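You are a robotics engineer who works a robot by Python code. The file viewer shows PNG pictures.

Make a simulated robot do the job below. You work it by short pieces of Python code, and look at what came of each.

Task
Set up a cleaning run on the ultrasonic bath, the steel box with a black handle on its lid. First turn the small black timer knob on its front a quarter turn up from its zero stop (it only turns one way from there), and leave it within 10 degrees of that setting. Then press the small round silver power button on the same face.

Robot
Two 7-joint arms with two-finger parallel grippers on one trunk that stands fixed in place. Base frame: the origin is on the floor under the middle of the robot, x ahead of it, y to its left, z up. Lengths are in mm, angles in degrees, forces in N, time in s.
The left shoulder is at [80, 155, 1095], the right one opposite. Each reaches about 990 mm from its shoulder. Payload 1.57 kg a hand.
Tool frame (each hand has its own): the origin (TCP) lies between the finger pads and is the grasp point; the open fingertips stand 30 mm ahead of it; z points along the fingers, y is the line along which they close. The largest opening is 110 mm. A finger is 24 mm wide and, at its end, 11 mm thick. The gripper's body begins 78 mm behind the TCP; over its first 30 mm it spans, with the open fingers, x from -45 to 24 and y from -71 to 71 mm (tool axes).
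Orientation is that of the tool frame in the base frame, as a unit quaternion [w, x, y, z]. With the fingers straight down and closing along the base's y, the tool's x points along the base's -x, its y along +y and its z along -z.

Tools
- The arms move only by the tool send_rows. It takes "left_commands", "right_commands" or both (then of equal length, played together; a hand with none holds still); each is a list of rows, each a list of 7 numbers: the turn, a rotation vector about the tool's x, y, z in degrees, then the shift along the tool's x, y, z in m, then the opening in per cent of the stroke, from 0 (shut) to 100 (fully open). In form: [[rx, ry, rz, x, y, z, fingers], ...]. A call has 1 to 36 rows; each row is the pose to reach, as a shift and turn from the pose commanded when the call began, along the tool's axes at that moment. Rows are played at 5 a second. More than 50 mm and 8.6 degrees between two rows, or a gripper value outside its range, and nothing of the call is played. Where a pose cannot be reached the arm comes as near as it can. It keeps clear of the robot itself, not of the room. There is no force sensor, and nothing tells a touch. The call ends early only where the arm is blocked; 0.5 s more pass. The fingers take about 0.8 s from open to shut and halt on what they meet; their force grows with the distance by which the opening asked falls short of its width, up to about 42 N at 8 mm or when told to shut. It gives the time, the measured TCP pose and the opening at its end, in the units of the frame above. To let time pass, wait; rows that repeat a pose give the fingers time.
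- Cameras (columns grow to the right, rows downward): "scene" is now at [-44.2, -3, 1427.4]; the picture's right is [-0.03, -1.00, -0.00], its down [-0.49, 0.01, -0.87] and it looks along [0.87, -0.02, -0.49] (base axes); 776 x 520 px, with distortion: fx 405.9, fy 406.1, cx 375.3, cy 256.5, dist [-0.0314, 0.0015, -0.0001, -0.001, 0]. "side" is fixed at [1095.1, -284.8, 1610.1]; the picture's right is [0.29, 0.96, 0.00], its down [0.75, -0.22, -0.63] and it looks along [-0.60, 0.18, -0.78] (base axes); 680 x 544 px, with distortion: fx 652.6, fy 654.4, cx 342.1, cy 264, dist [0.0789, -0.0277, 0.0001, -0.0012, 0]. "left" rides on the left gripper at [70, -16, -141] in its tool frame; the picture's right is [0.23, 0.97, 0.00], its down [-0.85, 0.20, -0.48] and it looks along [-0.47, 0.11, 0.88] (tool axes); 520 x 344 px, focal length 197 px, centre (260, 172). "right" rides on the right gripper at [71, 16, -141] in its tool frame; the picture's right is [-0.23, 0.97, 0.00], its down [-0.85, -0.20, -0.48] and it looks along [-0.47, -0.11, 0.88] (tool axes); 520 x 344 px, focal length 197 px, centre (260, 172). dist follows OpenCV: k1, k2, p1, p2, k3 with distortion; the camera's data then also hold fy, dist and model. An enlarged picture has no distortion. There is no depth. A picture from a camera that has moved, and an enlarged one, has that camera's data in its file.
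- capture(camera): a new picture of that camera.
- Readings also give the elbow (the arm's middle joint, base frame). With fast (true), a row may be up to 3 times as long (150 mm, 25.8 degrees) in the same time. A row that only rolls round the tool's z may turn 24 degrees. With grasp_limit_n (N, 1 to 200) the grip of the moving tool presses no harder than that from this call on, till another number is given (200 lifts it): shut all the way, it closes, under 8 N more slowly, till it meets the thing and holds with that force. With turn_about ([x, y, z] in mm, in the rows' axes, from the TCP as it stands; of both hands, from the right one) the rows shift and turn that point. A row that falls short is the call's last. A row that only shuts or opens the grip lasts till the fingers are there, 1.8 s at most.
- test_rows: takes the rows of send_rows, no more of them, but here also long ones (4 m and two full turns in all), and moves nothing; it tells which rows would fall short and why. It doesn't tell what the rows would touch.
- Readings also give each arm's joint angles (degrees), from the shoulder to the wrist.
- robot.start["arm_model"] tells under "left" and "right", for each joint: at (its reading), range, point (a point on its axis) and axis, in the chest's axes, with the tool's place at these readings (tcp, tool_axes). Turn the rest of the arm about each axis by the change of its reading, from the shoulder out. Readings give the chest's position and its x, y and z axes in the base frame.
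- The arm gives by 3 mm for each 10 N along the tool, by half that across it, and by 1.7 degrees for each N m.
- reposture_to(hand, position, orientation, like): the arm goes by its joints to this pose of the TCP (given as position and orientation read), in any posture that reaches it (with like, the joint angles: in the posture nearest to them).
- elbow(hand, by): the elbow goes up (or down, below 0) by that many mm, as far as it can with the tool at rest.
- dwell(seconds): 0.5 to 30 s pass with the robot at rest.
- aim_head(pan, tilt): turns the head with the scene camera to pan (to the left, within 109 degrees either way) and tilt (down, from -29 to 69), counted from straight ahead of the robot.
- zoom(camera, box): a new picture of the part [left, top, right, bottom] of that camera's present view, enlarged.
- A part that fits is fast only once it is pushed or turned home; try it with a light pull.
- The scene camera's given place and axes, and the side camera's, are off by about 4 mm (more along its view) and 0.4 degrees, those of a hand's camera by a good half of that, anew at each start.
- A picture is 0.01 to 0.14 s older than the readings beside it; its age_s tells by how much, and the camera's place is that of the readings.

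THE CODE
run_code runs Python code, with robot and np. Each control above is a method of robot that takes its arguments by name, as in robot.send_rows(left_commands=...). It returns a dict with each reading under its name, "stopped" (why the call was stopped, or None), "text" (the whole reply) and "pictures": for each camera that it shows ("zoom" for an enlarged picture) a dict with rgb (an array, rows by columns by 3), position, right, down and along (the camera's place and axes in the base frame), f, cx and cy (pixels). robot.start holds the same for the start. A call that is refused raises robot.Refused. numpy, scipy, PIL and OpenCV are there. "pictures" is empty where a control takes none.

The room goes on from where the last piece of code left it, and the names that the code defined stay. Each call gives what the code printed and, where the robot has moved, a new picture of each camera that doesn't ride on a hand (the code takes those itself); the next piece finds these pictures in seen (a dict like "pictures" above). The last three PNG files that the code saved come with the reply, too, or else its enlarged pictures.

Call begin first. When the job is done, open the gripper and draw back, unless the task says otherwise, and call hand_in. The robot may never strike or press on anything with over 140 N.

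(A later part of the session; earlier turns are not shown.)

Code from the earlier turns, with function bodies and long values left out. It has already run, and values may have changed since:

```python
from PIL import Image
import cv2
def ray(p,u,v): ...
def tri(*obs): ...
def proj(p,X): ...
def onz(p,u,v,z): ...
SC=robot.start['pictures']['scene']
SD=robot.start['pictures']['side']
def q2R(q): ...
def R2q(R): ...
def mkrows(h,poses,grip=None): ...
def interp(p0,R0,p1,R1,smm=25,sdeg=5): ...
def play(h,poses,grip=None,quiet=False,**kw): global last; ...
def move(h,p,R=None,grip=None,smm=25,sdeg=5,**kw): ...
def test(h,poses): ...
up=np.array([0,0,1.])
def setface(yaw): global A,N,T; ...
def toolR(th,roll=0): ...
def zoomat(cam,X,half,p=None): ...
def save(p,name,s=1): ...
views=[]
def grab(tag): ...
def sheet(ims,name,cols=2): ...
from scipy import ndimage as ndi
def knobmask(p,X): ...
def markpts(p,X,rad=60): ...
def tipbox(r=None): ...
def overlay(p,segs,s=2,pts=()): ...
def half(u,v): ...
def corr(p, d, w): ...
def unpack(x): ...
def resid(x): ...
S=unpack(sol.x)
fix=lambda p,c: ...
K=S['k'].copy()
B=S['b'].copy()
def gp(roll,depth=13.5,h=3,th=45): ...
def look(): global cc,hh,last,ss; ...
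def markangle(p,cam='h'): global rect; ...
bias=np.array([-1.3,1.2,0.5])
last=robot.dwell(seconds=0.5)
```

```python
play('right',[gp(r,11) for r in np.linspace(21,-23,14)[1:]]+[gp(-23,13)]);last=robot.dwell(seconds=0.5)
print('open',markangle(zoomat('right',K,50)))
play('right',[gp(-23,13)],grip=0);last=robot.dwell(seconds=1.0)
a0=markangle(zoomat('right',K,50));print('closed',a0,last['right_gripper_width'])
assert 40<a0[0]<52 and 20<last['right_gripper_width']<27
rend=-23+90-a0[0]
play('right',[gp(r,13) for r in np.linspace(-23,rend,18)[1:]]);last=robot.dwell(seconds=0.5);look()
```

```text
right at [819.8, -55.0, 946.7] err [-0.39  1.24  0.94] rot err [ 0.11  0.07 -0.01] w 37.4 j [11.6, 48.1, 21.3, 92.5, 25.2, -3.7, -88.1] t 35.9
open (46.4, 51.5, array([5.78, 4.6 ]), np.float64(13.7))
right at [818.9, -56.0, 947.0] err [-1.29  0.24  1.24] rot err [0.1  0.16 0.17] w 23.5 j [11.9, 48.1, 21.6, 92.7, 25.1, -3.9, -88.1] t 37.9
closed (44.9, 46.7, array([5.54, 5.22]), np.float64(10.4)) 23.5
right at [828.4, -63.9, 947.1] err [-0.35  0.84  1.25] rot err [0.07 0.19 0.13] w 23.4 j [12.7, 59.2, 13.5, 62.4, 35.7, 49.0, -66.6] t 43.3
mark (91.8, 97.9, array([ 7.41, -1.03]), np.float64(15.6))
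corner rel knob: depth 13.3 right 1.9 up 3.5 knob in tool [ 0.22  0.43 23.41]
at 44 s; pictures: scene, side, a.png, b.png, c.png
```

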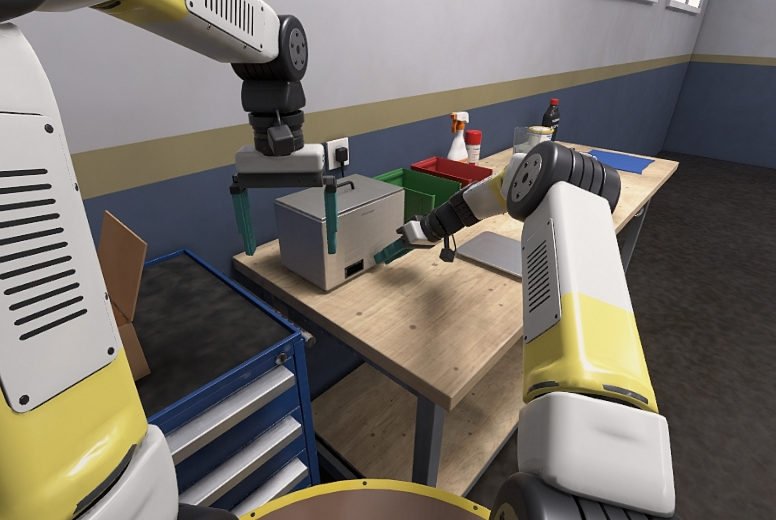

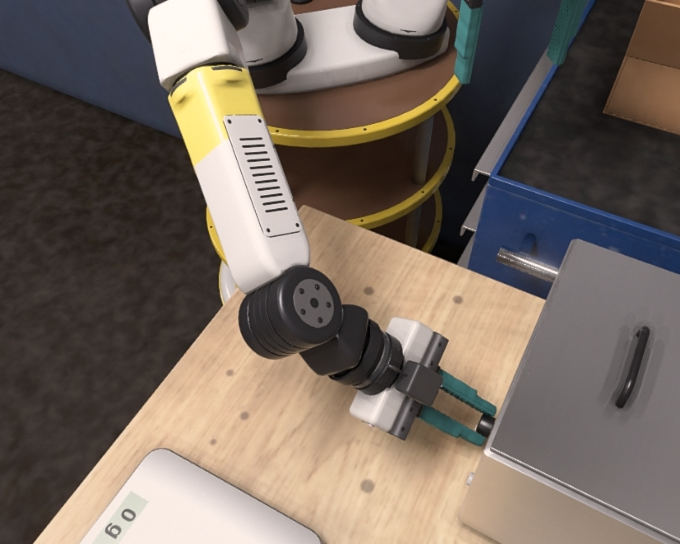

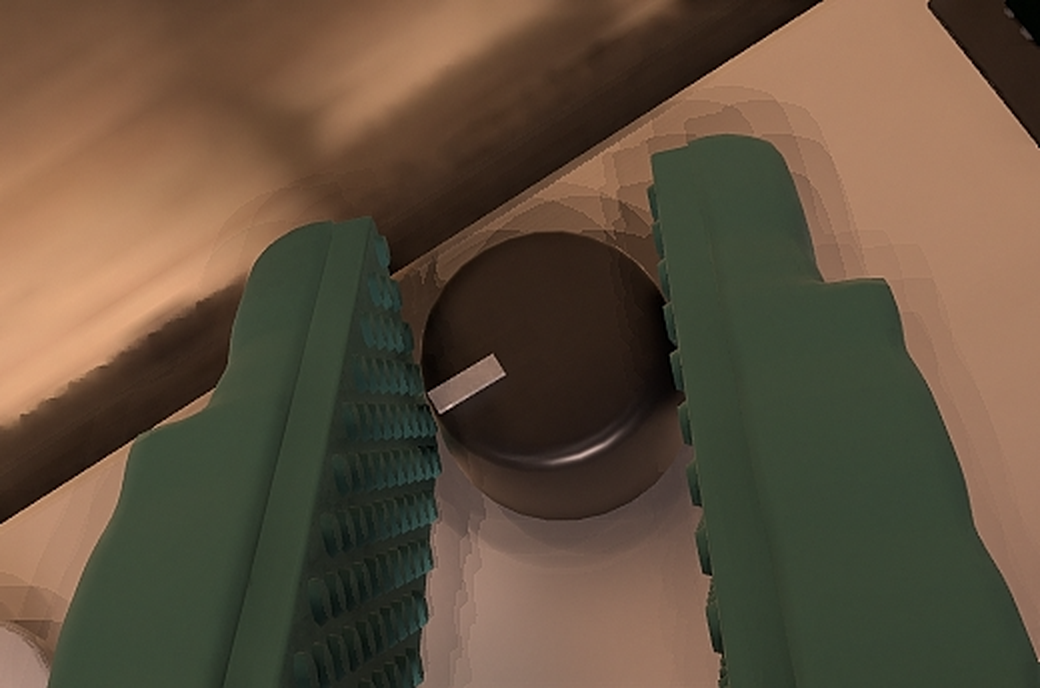

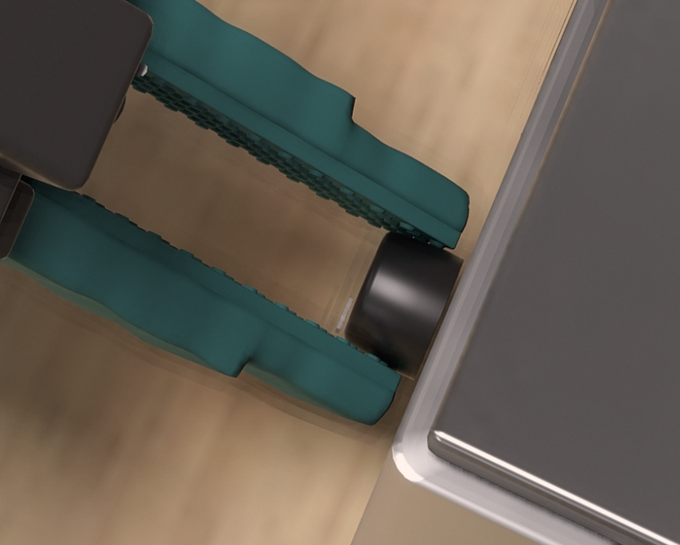

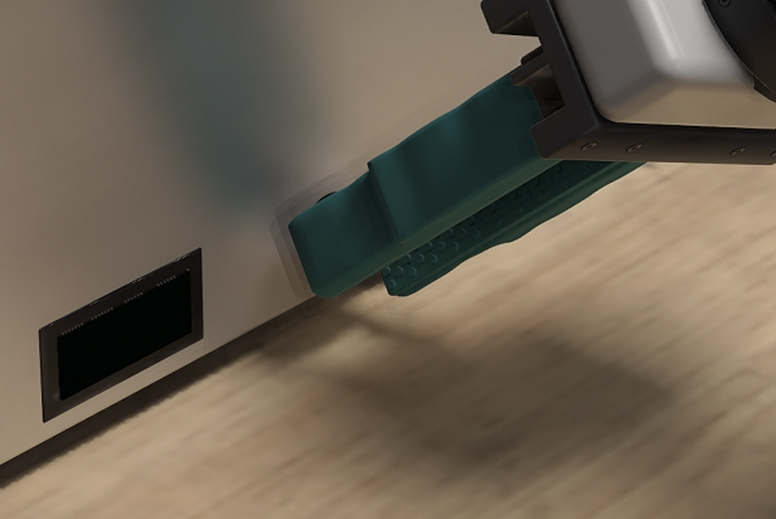

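```python
play('right',[gp(rend,13)],grip=34);last=robot.dwell(seconds=0.5)
move('right',*gp(rend,-20),smm=6)
move('right',*gp(0,-30));last=robot.dwell(seconds=0.5)
print('released',markangle(zoomat('right',K,50)))
def bp(depth,h=0.5,th=42):
    R=toolR(th,0);c=B+A*depth+up*h
    return c-R@np.array([-12,0,30.])-bias,R
move('right',*bp(-35),smm=15)
play('right',[bp(-35)],grip=0,grasp_limit_n=25)
move('right',*bp(-10),smm=6);last=robot.dwell(seconds=0.5)
def lookb():
    global hh,ss,cc
    hh=zoomat('right',B,50);ss=zoomat('side',B+N*5,57,fix(SD,'sd'));cc=zoomat('scene',K+T*10,55,fix(SC,'sc'))
    save(hh,'a.png',2);save(ss,'b.png',2);save(cc,'c.png')
    P=np.array(last['right_position']);R=q2R(last['right_orientation'])
    c=P+R@np.array([-12,0,30.])-B;print('corner rel button: depth %.1f right %.1f up %.1f'%(c@A,c@T,c@up))
lookb()
```

```text
right at [828.3, -63.9, 946.7] err [-0.45  0.84  0.85] rot err [-0.04  0.22 -0.03] w 37.2 j [12.8, 59.2, 13.5, 62.5, 35.7, 49.0, -66.6] t 45.4
right at [803.7, -88.3, 945.9] err [-1.8  -0.15  0.05] rot err [0.03 0.22 0.1 ] w 37.2 j [16.4, 55.9, 14.8, 69.0, 36.5, 47.7, -70.2] t 47.5
right at [792.3, -92.1, 948.0] err [-1.96 -1.02  0.99] rot err [-0.08  0.23  0.27] w 37.2 j [17.2, 47.6, 18.9, 86.7, 35.3, 22.5, -85.7] t 49.0
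released (50.2, 131.9, array([ 5.15, -4.62]), np.float64(246.9))
right at [839.9, -129.1, 937.1] err [-2.68  0.48  0.39] rot err [ 0.1  -0.04  0.03] w 37.2 j [20.0, 54.8, 19.5, 74.1, 34.1, 28.6, -87.4] t 51.6
right at [840.0, -129.3, 937.0] err [-2.58  0.28  0.29] rot err [ 0.11 -0.19  0.15] w 0.3 j [20.2, 54.8, 19.8, 74.2, 34.2, 28.4, -87.7] t 53.3
right at [859.2, -110.3, 937.9] err [-1.    1.54  1.19] rot err [ 0.11 -0.19  0.15] w 0.3 j [16.6, 57.0, 17.8, 69.2, 33.1, 29.8, -84.3] t 54.7
corner rel button: depth -9.6 right -0.2 up 1.3
at 55 s; pictures: scene, side, a.png, b.png, c.png
```

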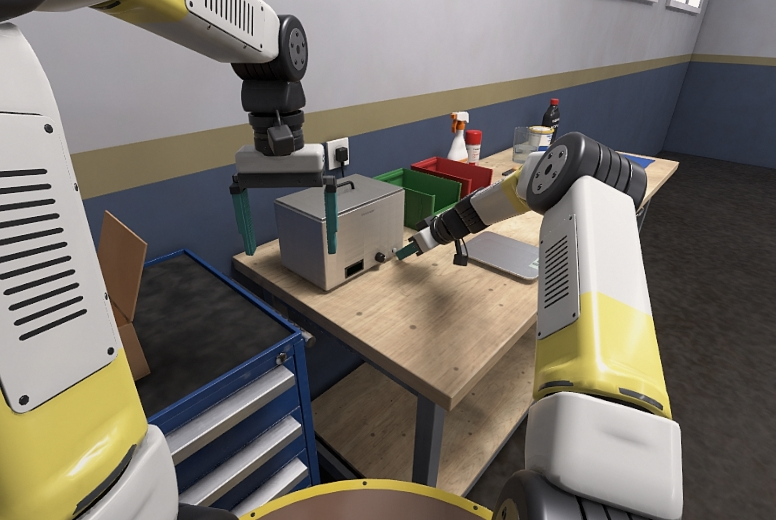

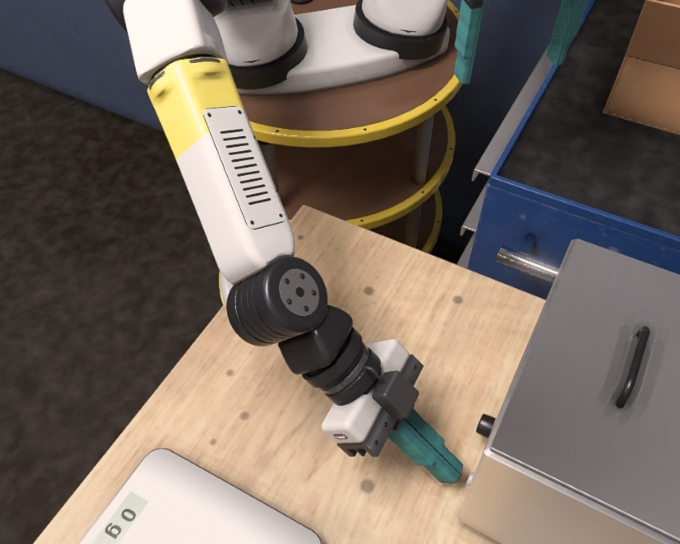

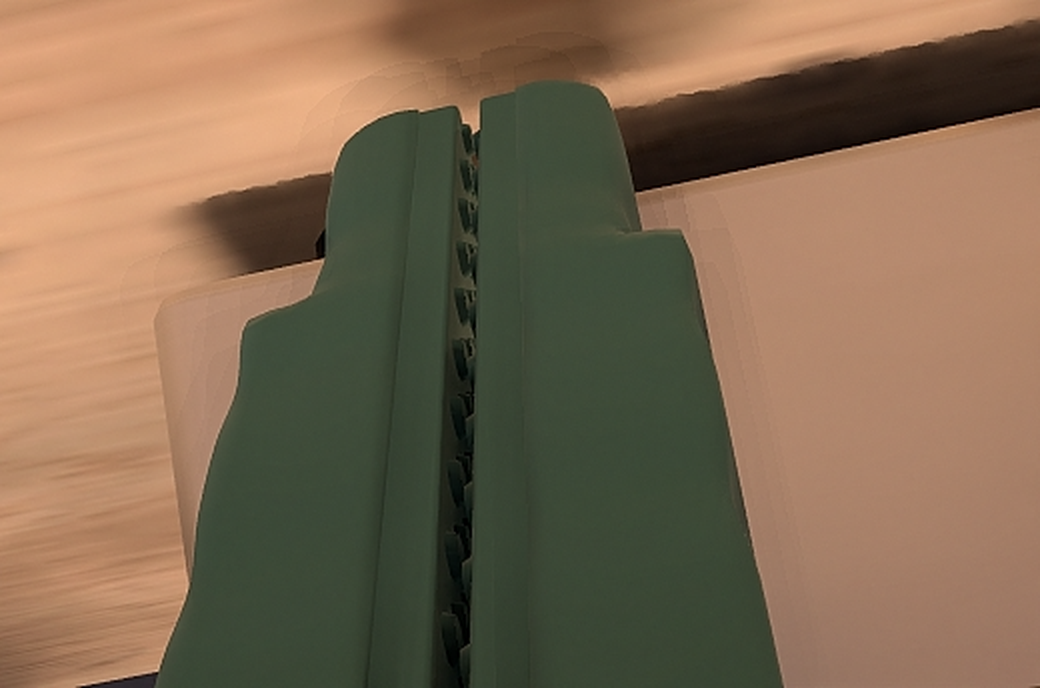

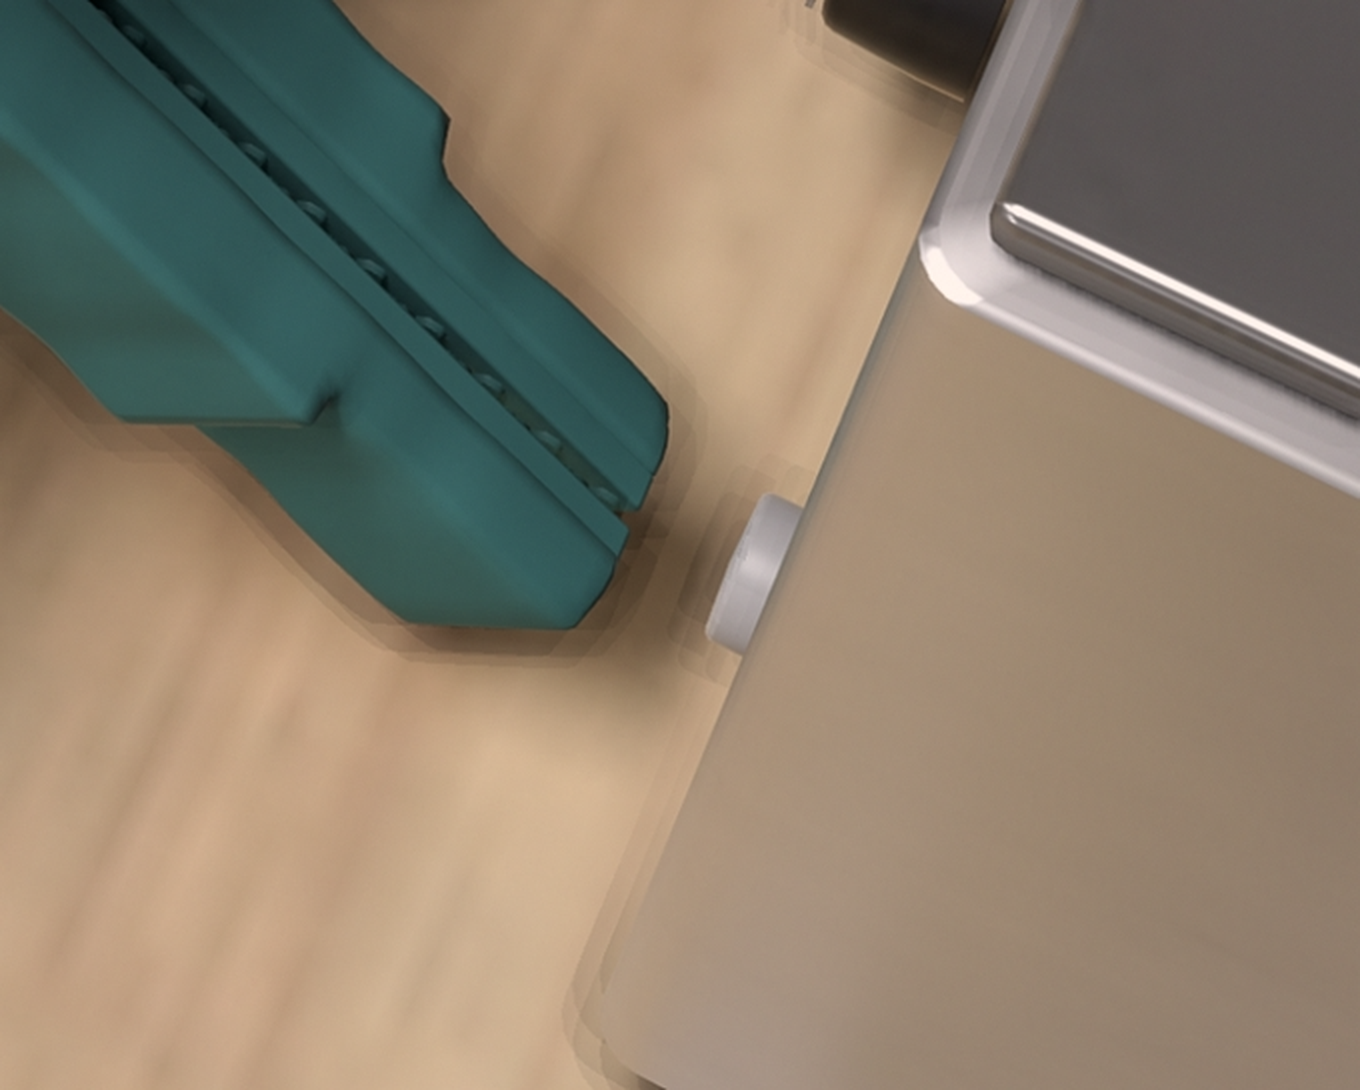

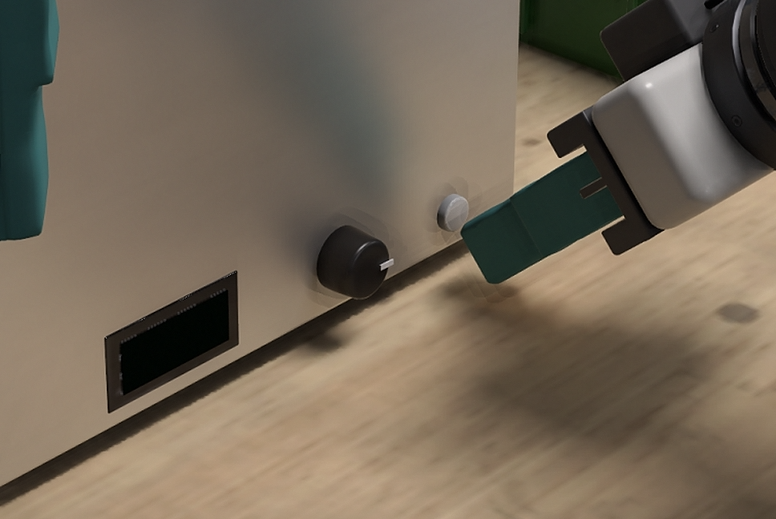

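```python
Image.fromarray(rect).save('a.png')
k1=zoomat('right',K,43);save(k1,'b.png',2)
try: print('hand',markangle(k1))
except Exception as e: print(e)
r1=rect.copy()
print('scene',markangle(zoomat('scene',K,40,fix(SC,'sc')),'sc'));sheet([r1,rect],'c.png')
```

```text
hand (91.8, 87.3, array([7.3 , 0.34]), np.float64(15.0))
scene (-5.0, 65.7, array([9.84, 4.44]), np.float64(161.8))
at 55 s; pictures: a.png, b.png, c.png
```

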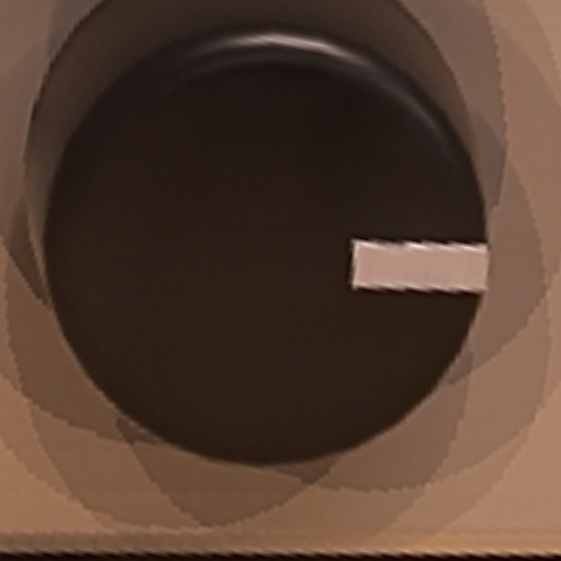

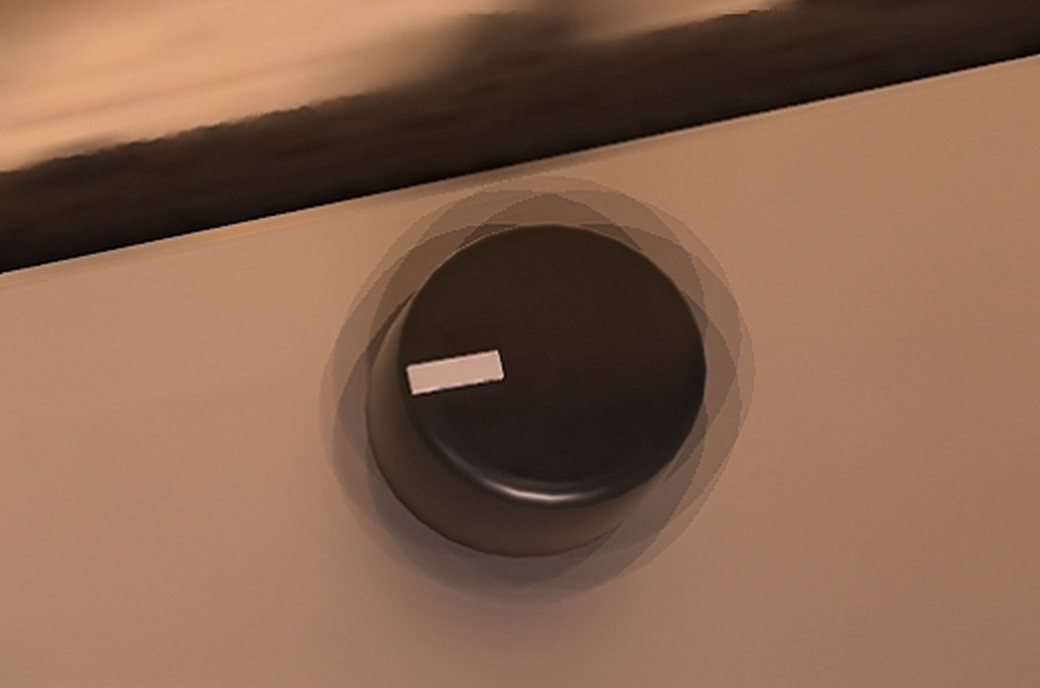

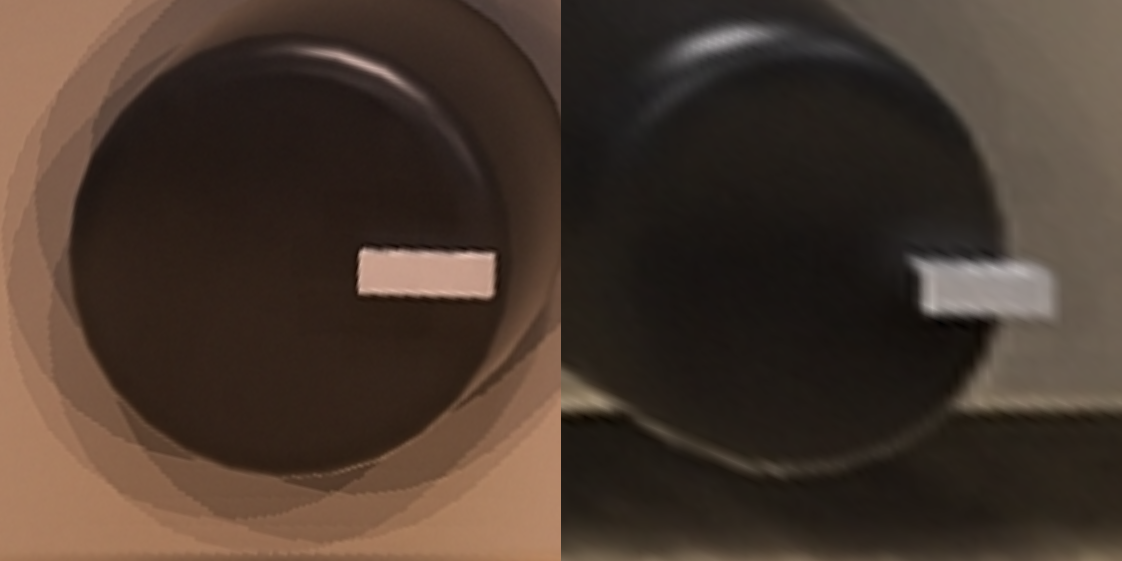

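```python
ims=[];ims2=[]
def step(d):
    global last
    move('right',*bp(d,h=0),smm=2,quiet=True);last=robot.dwell(seconds=0.5)
    P=np.array(last['right_position']);R=q2R(last['right_orientation'])
    c=P+R@np.array([-12,0,30.])-B;print(d,'corner: depth %.1f right %.1f up %.1f'%(c@A,c@T,c@up))
    s=zoomat('side',B+N*5,57,fix(SD,'sd'))['rgb'];ims.append(cv2.resize(s[200:370,280:450],None,fx=3,fy=3,interpolation=cv2.INTER_CUBIC))
    ims2.append(zoomat('scene',K+T*10,55,fix(SC,'sc'))['rgb'])
for d in(-2,0.5,2.5,4): step(d)
sheet(ims,'a.png');sheet(ims2,'b.png')
```

```text
-2 corner: depth -2.8 right -0.3 up -0.2
0.5 corner: depth -0.4 right -0.7 up 0.2
2.5 corner: depth -0.6 right -0.0 up 0.6
4 corner: depth 0.9 right -0.8 up 1.3
at 61 s; pictures: scene, side, a.png, b.png
```

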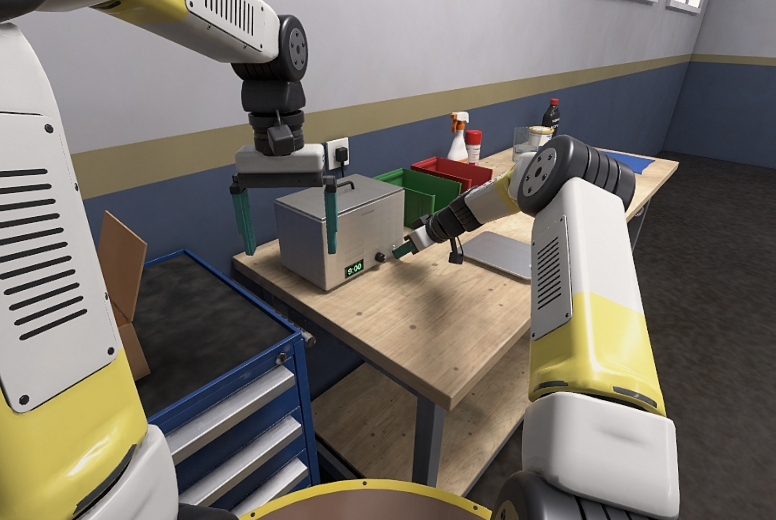

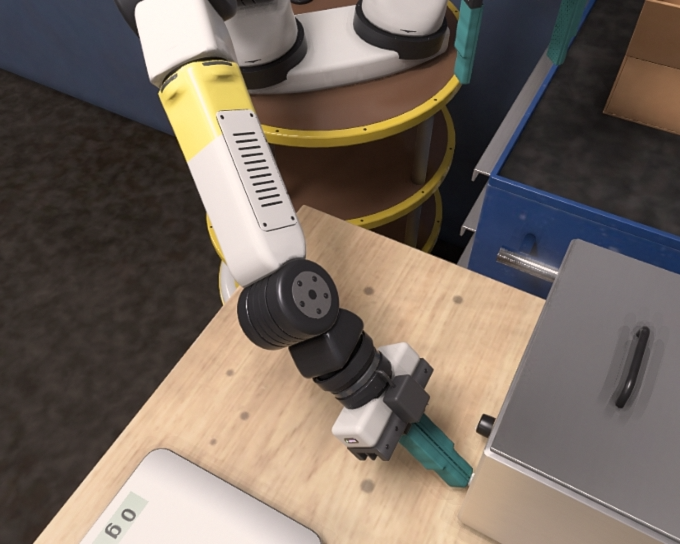

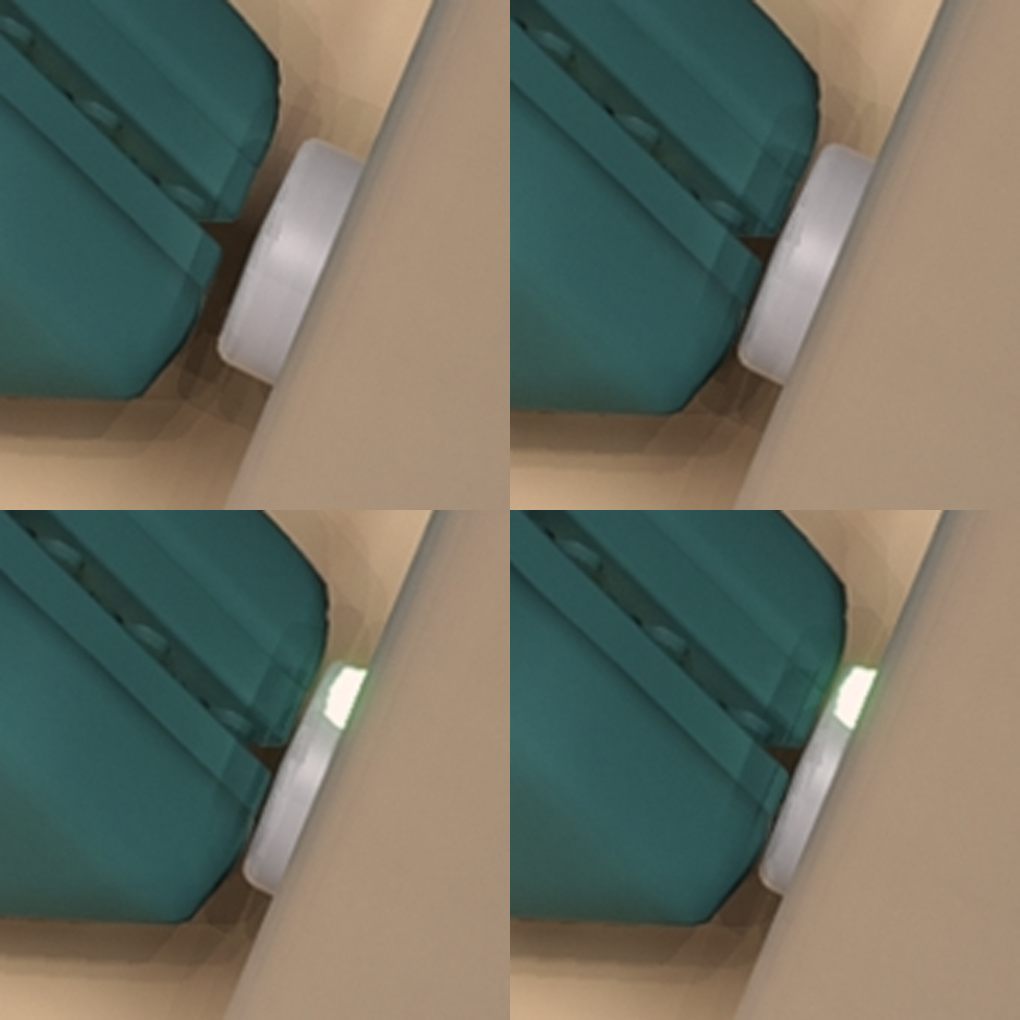

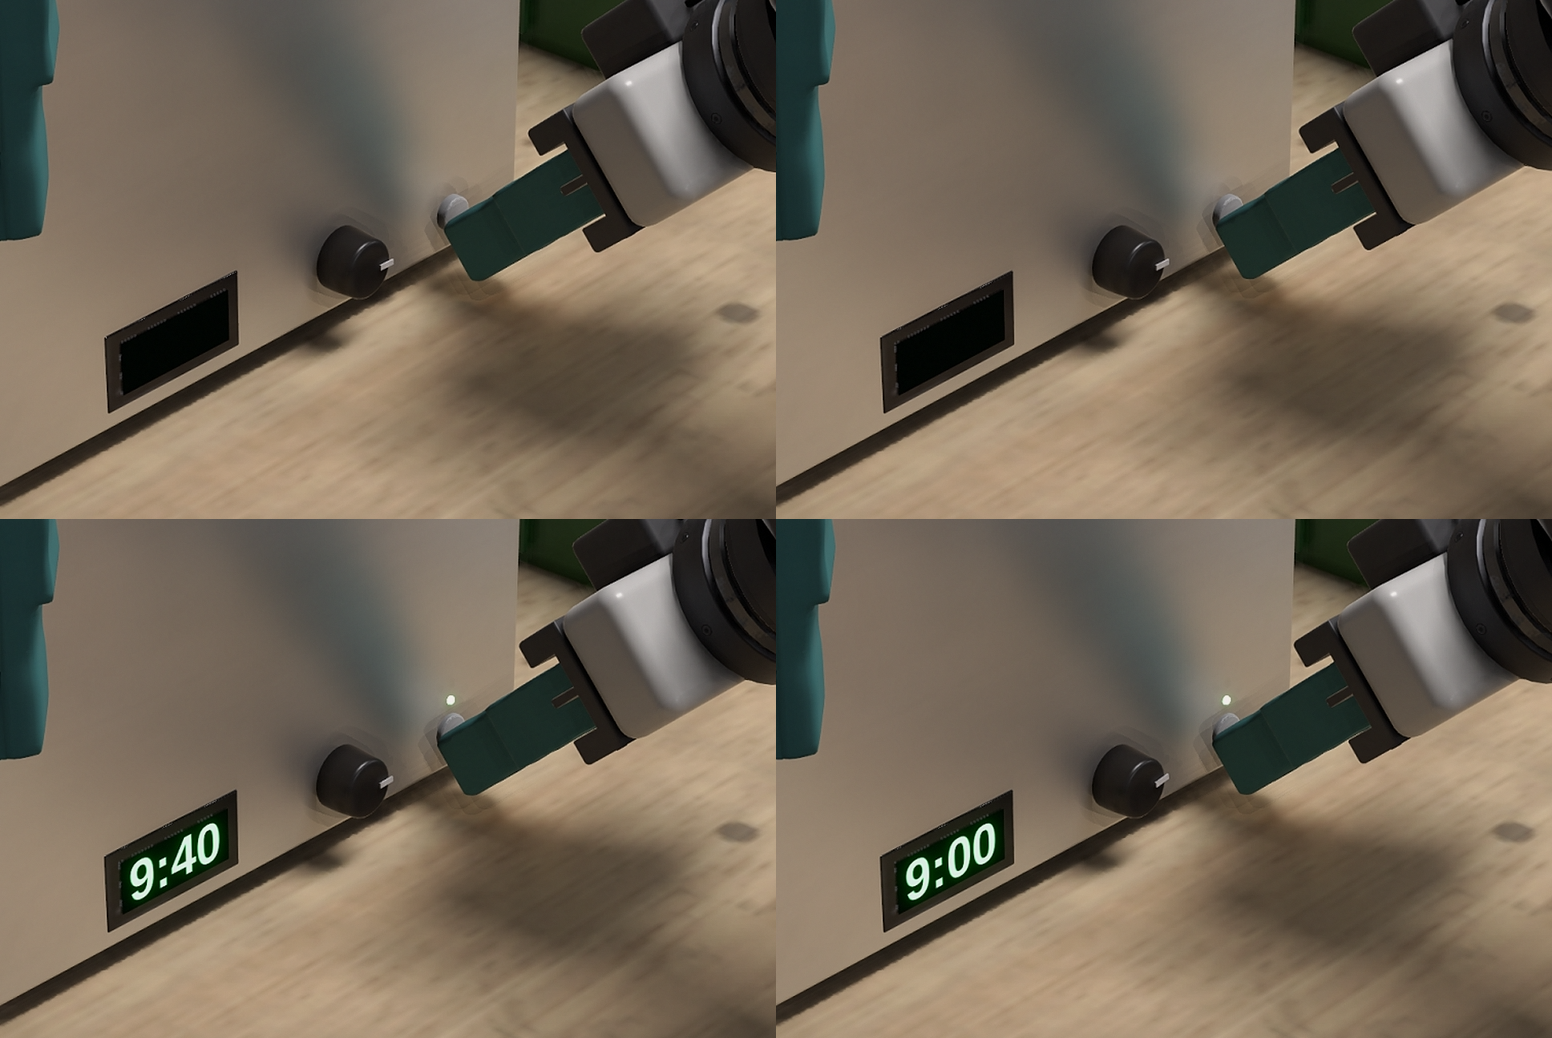

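```python
move('right',*bp(-24,h=0),smm=10)
k1=zoomat('right',K,43);print(markangle(k1));Image.fromarray(rect).save('a.png')
p,R=bp(-110,h=110);move('right',p,R,grip=100,smm=25)
cc=zoomat('scene',K+up*50,90,fix(SC,'sc'));save(cc,'b.png')
```

```text
right at [847.0, -118.2, 937.2] err [-3.33  3.57  0.99] rot err [ 0.18 -0.11 -0.08] w 0.3 j [18.6, 55.7, 19.2, 72.4, 33.3, 28.5, -85.8] t 63.9
(67.1, 65.2, array([8.02, 3.7 ]), np.float64(14.4))
right at [787.5, -181.8, 1046.5] err [-2.23  1.    0.29] rot err [ 0.08 -0.15 -0.13] w 109.9 j [24.6, 39.4, 18.3, 82.8, 35.5, 36.3, -85.8] t 66.1
at 66 s; pictures: scene, side, a.png, b.png
```

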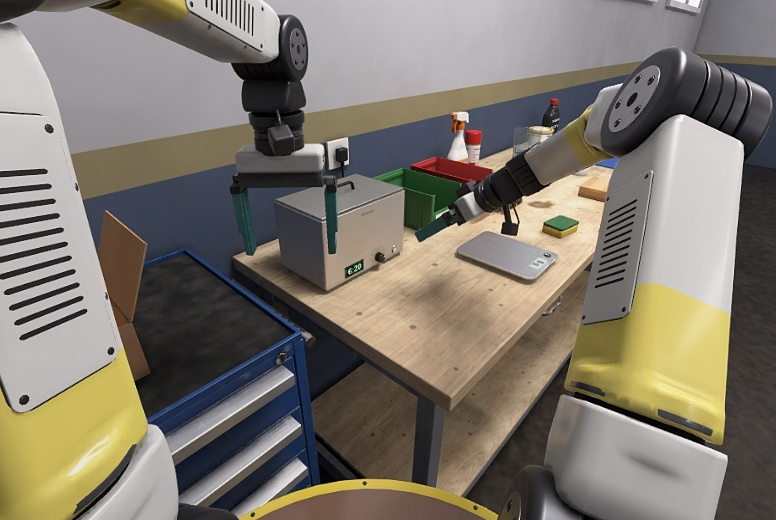

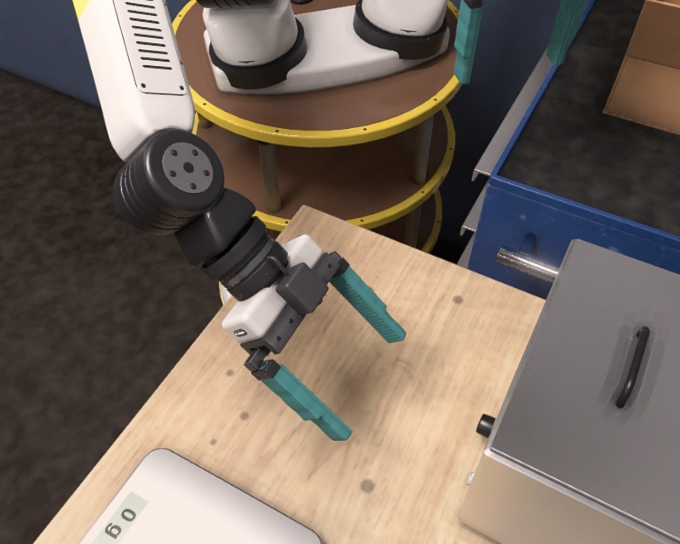

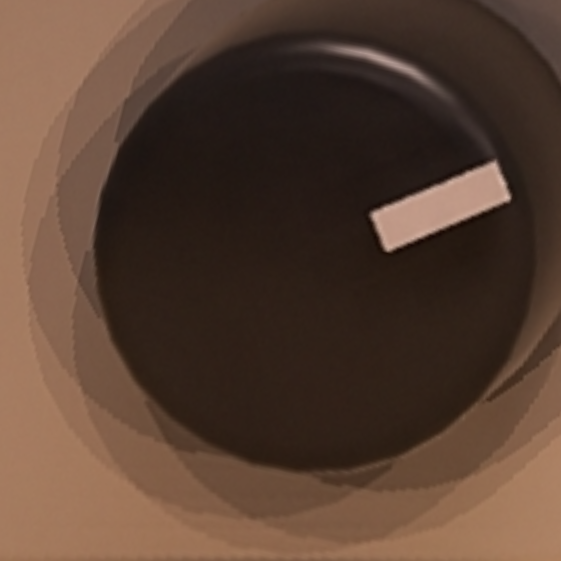

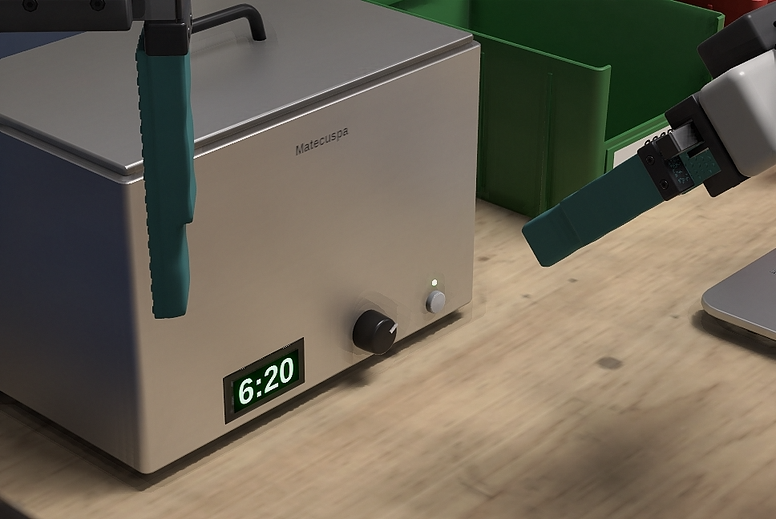

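Request:
hand_in()

```text
Handed in.
```

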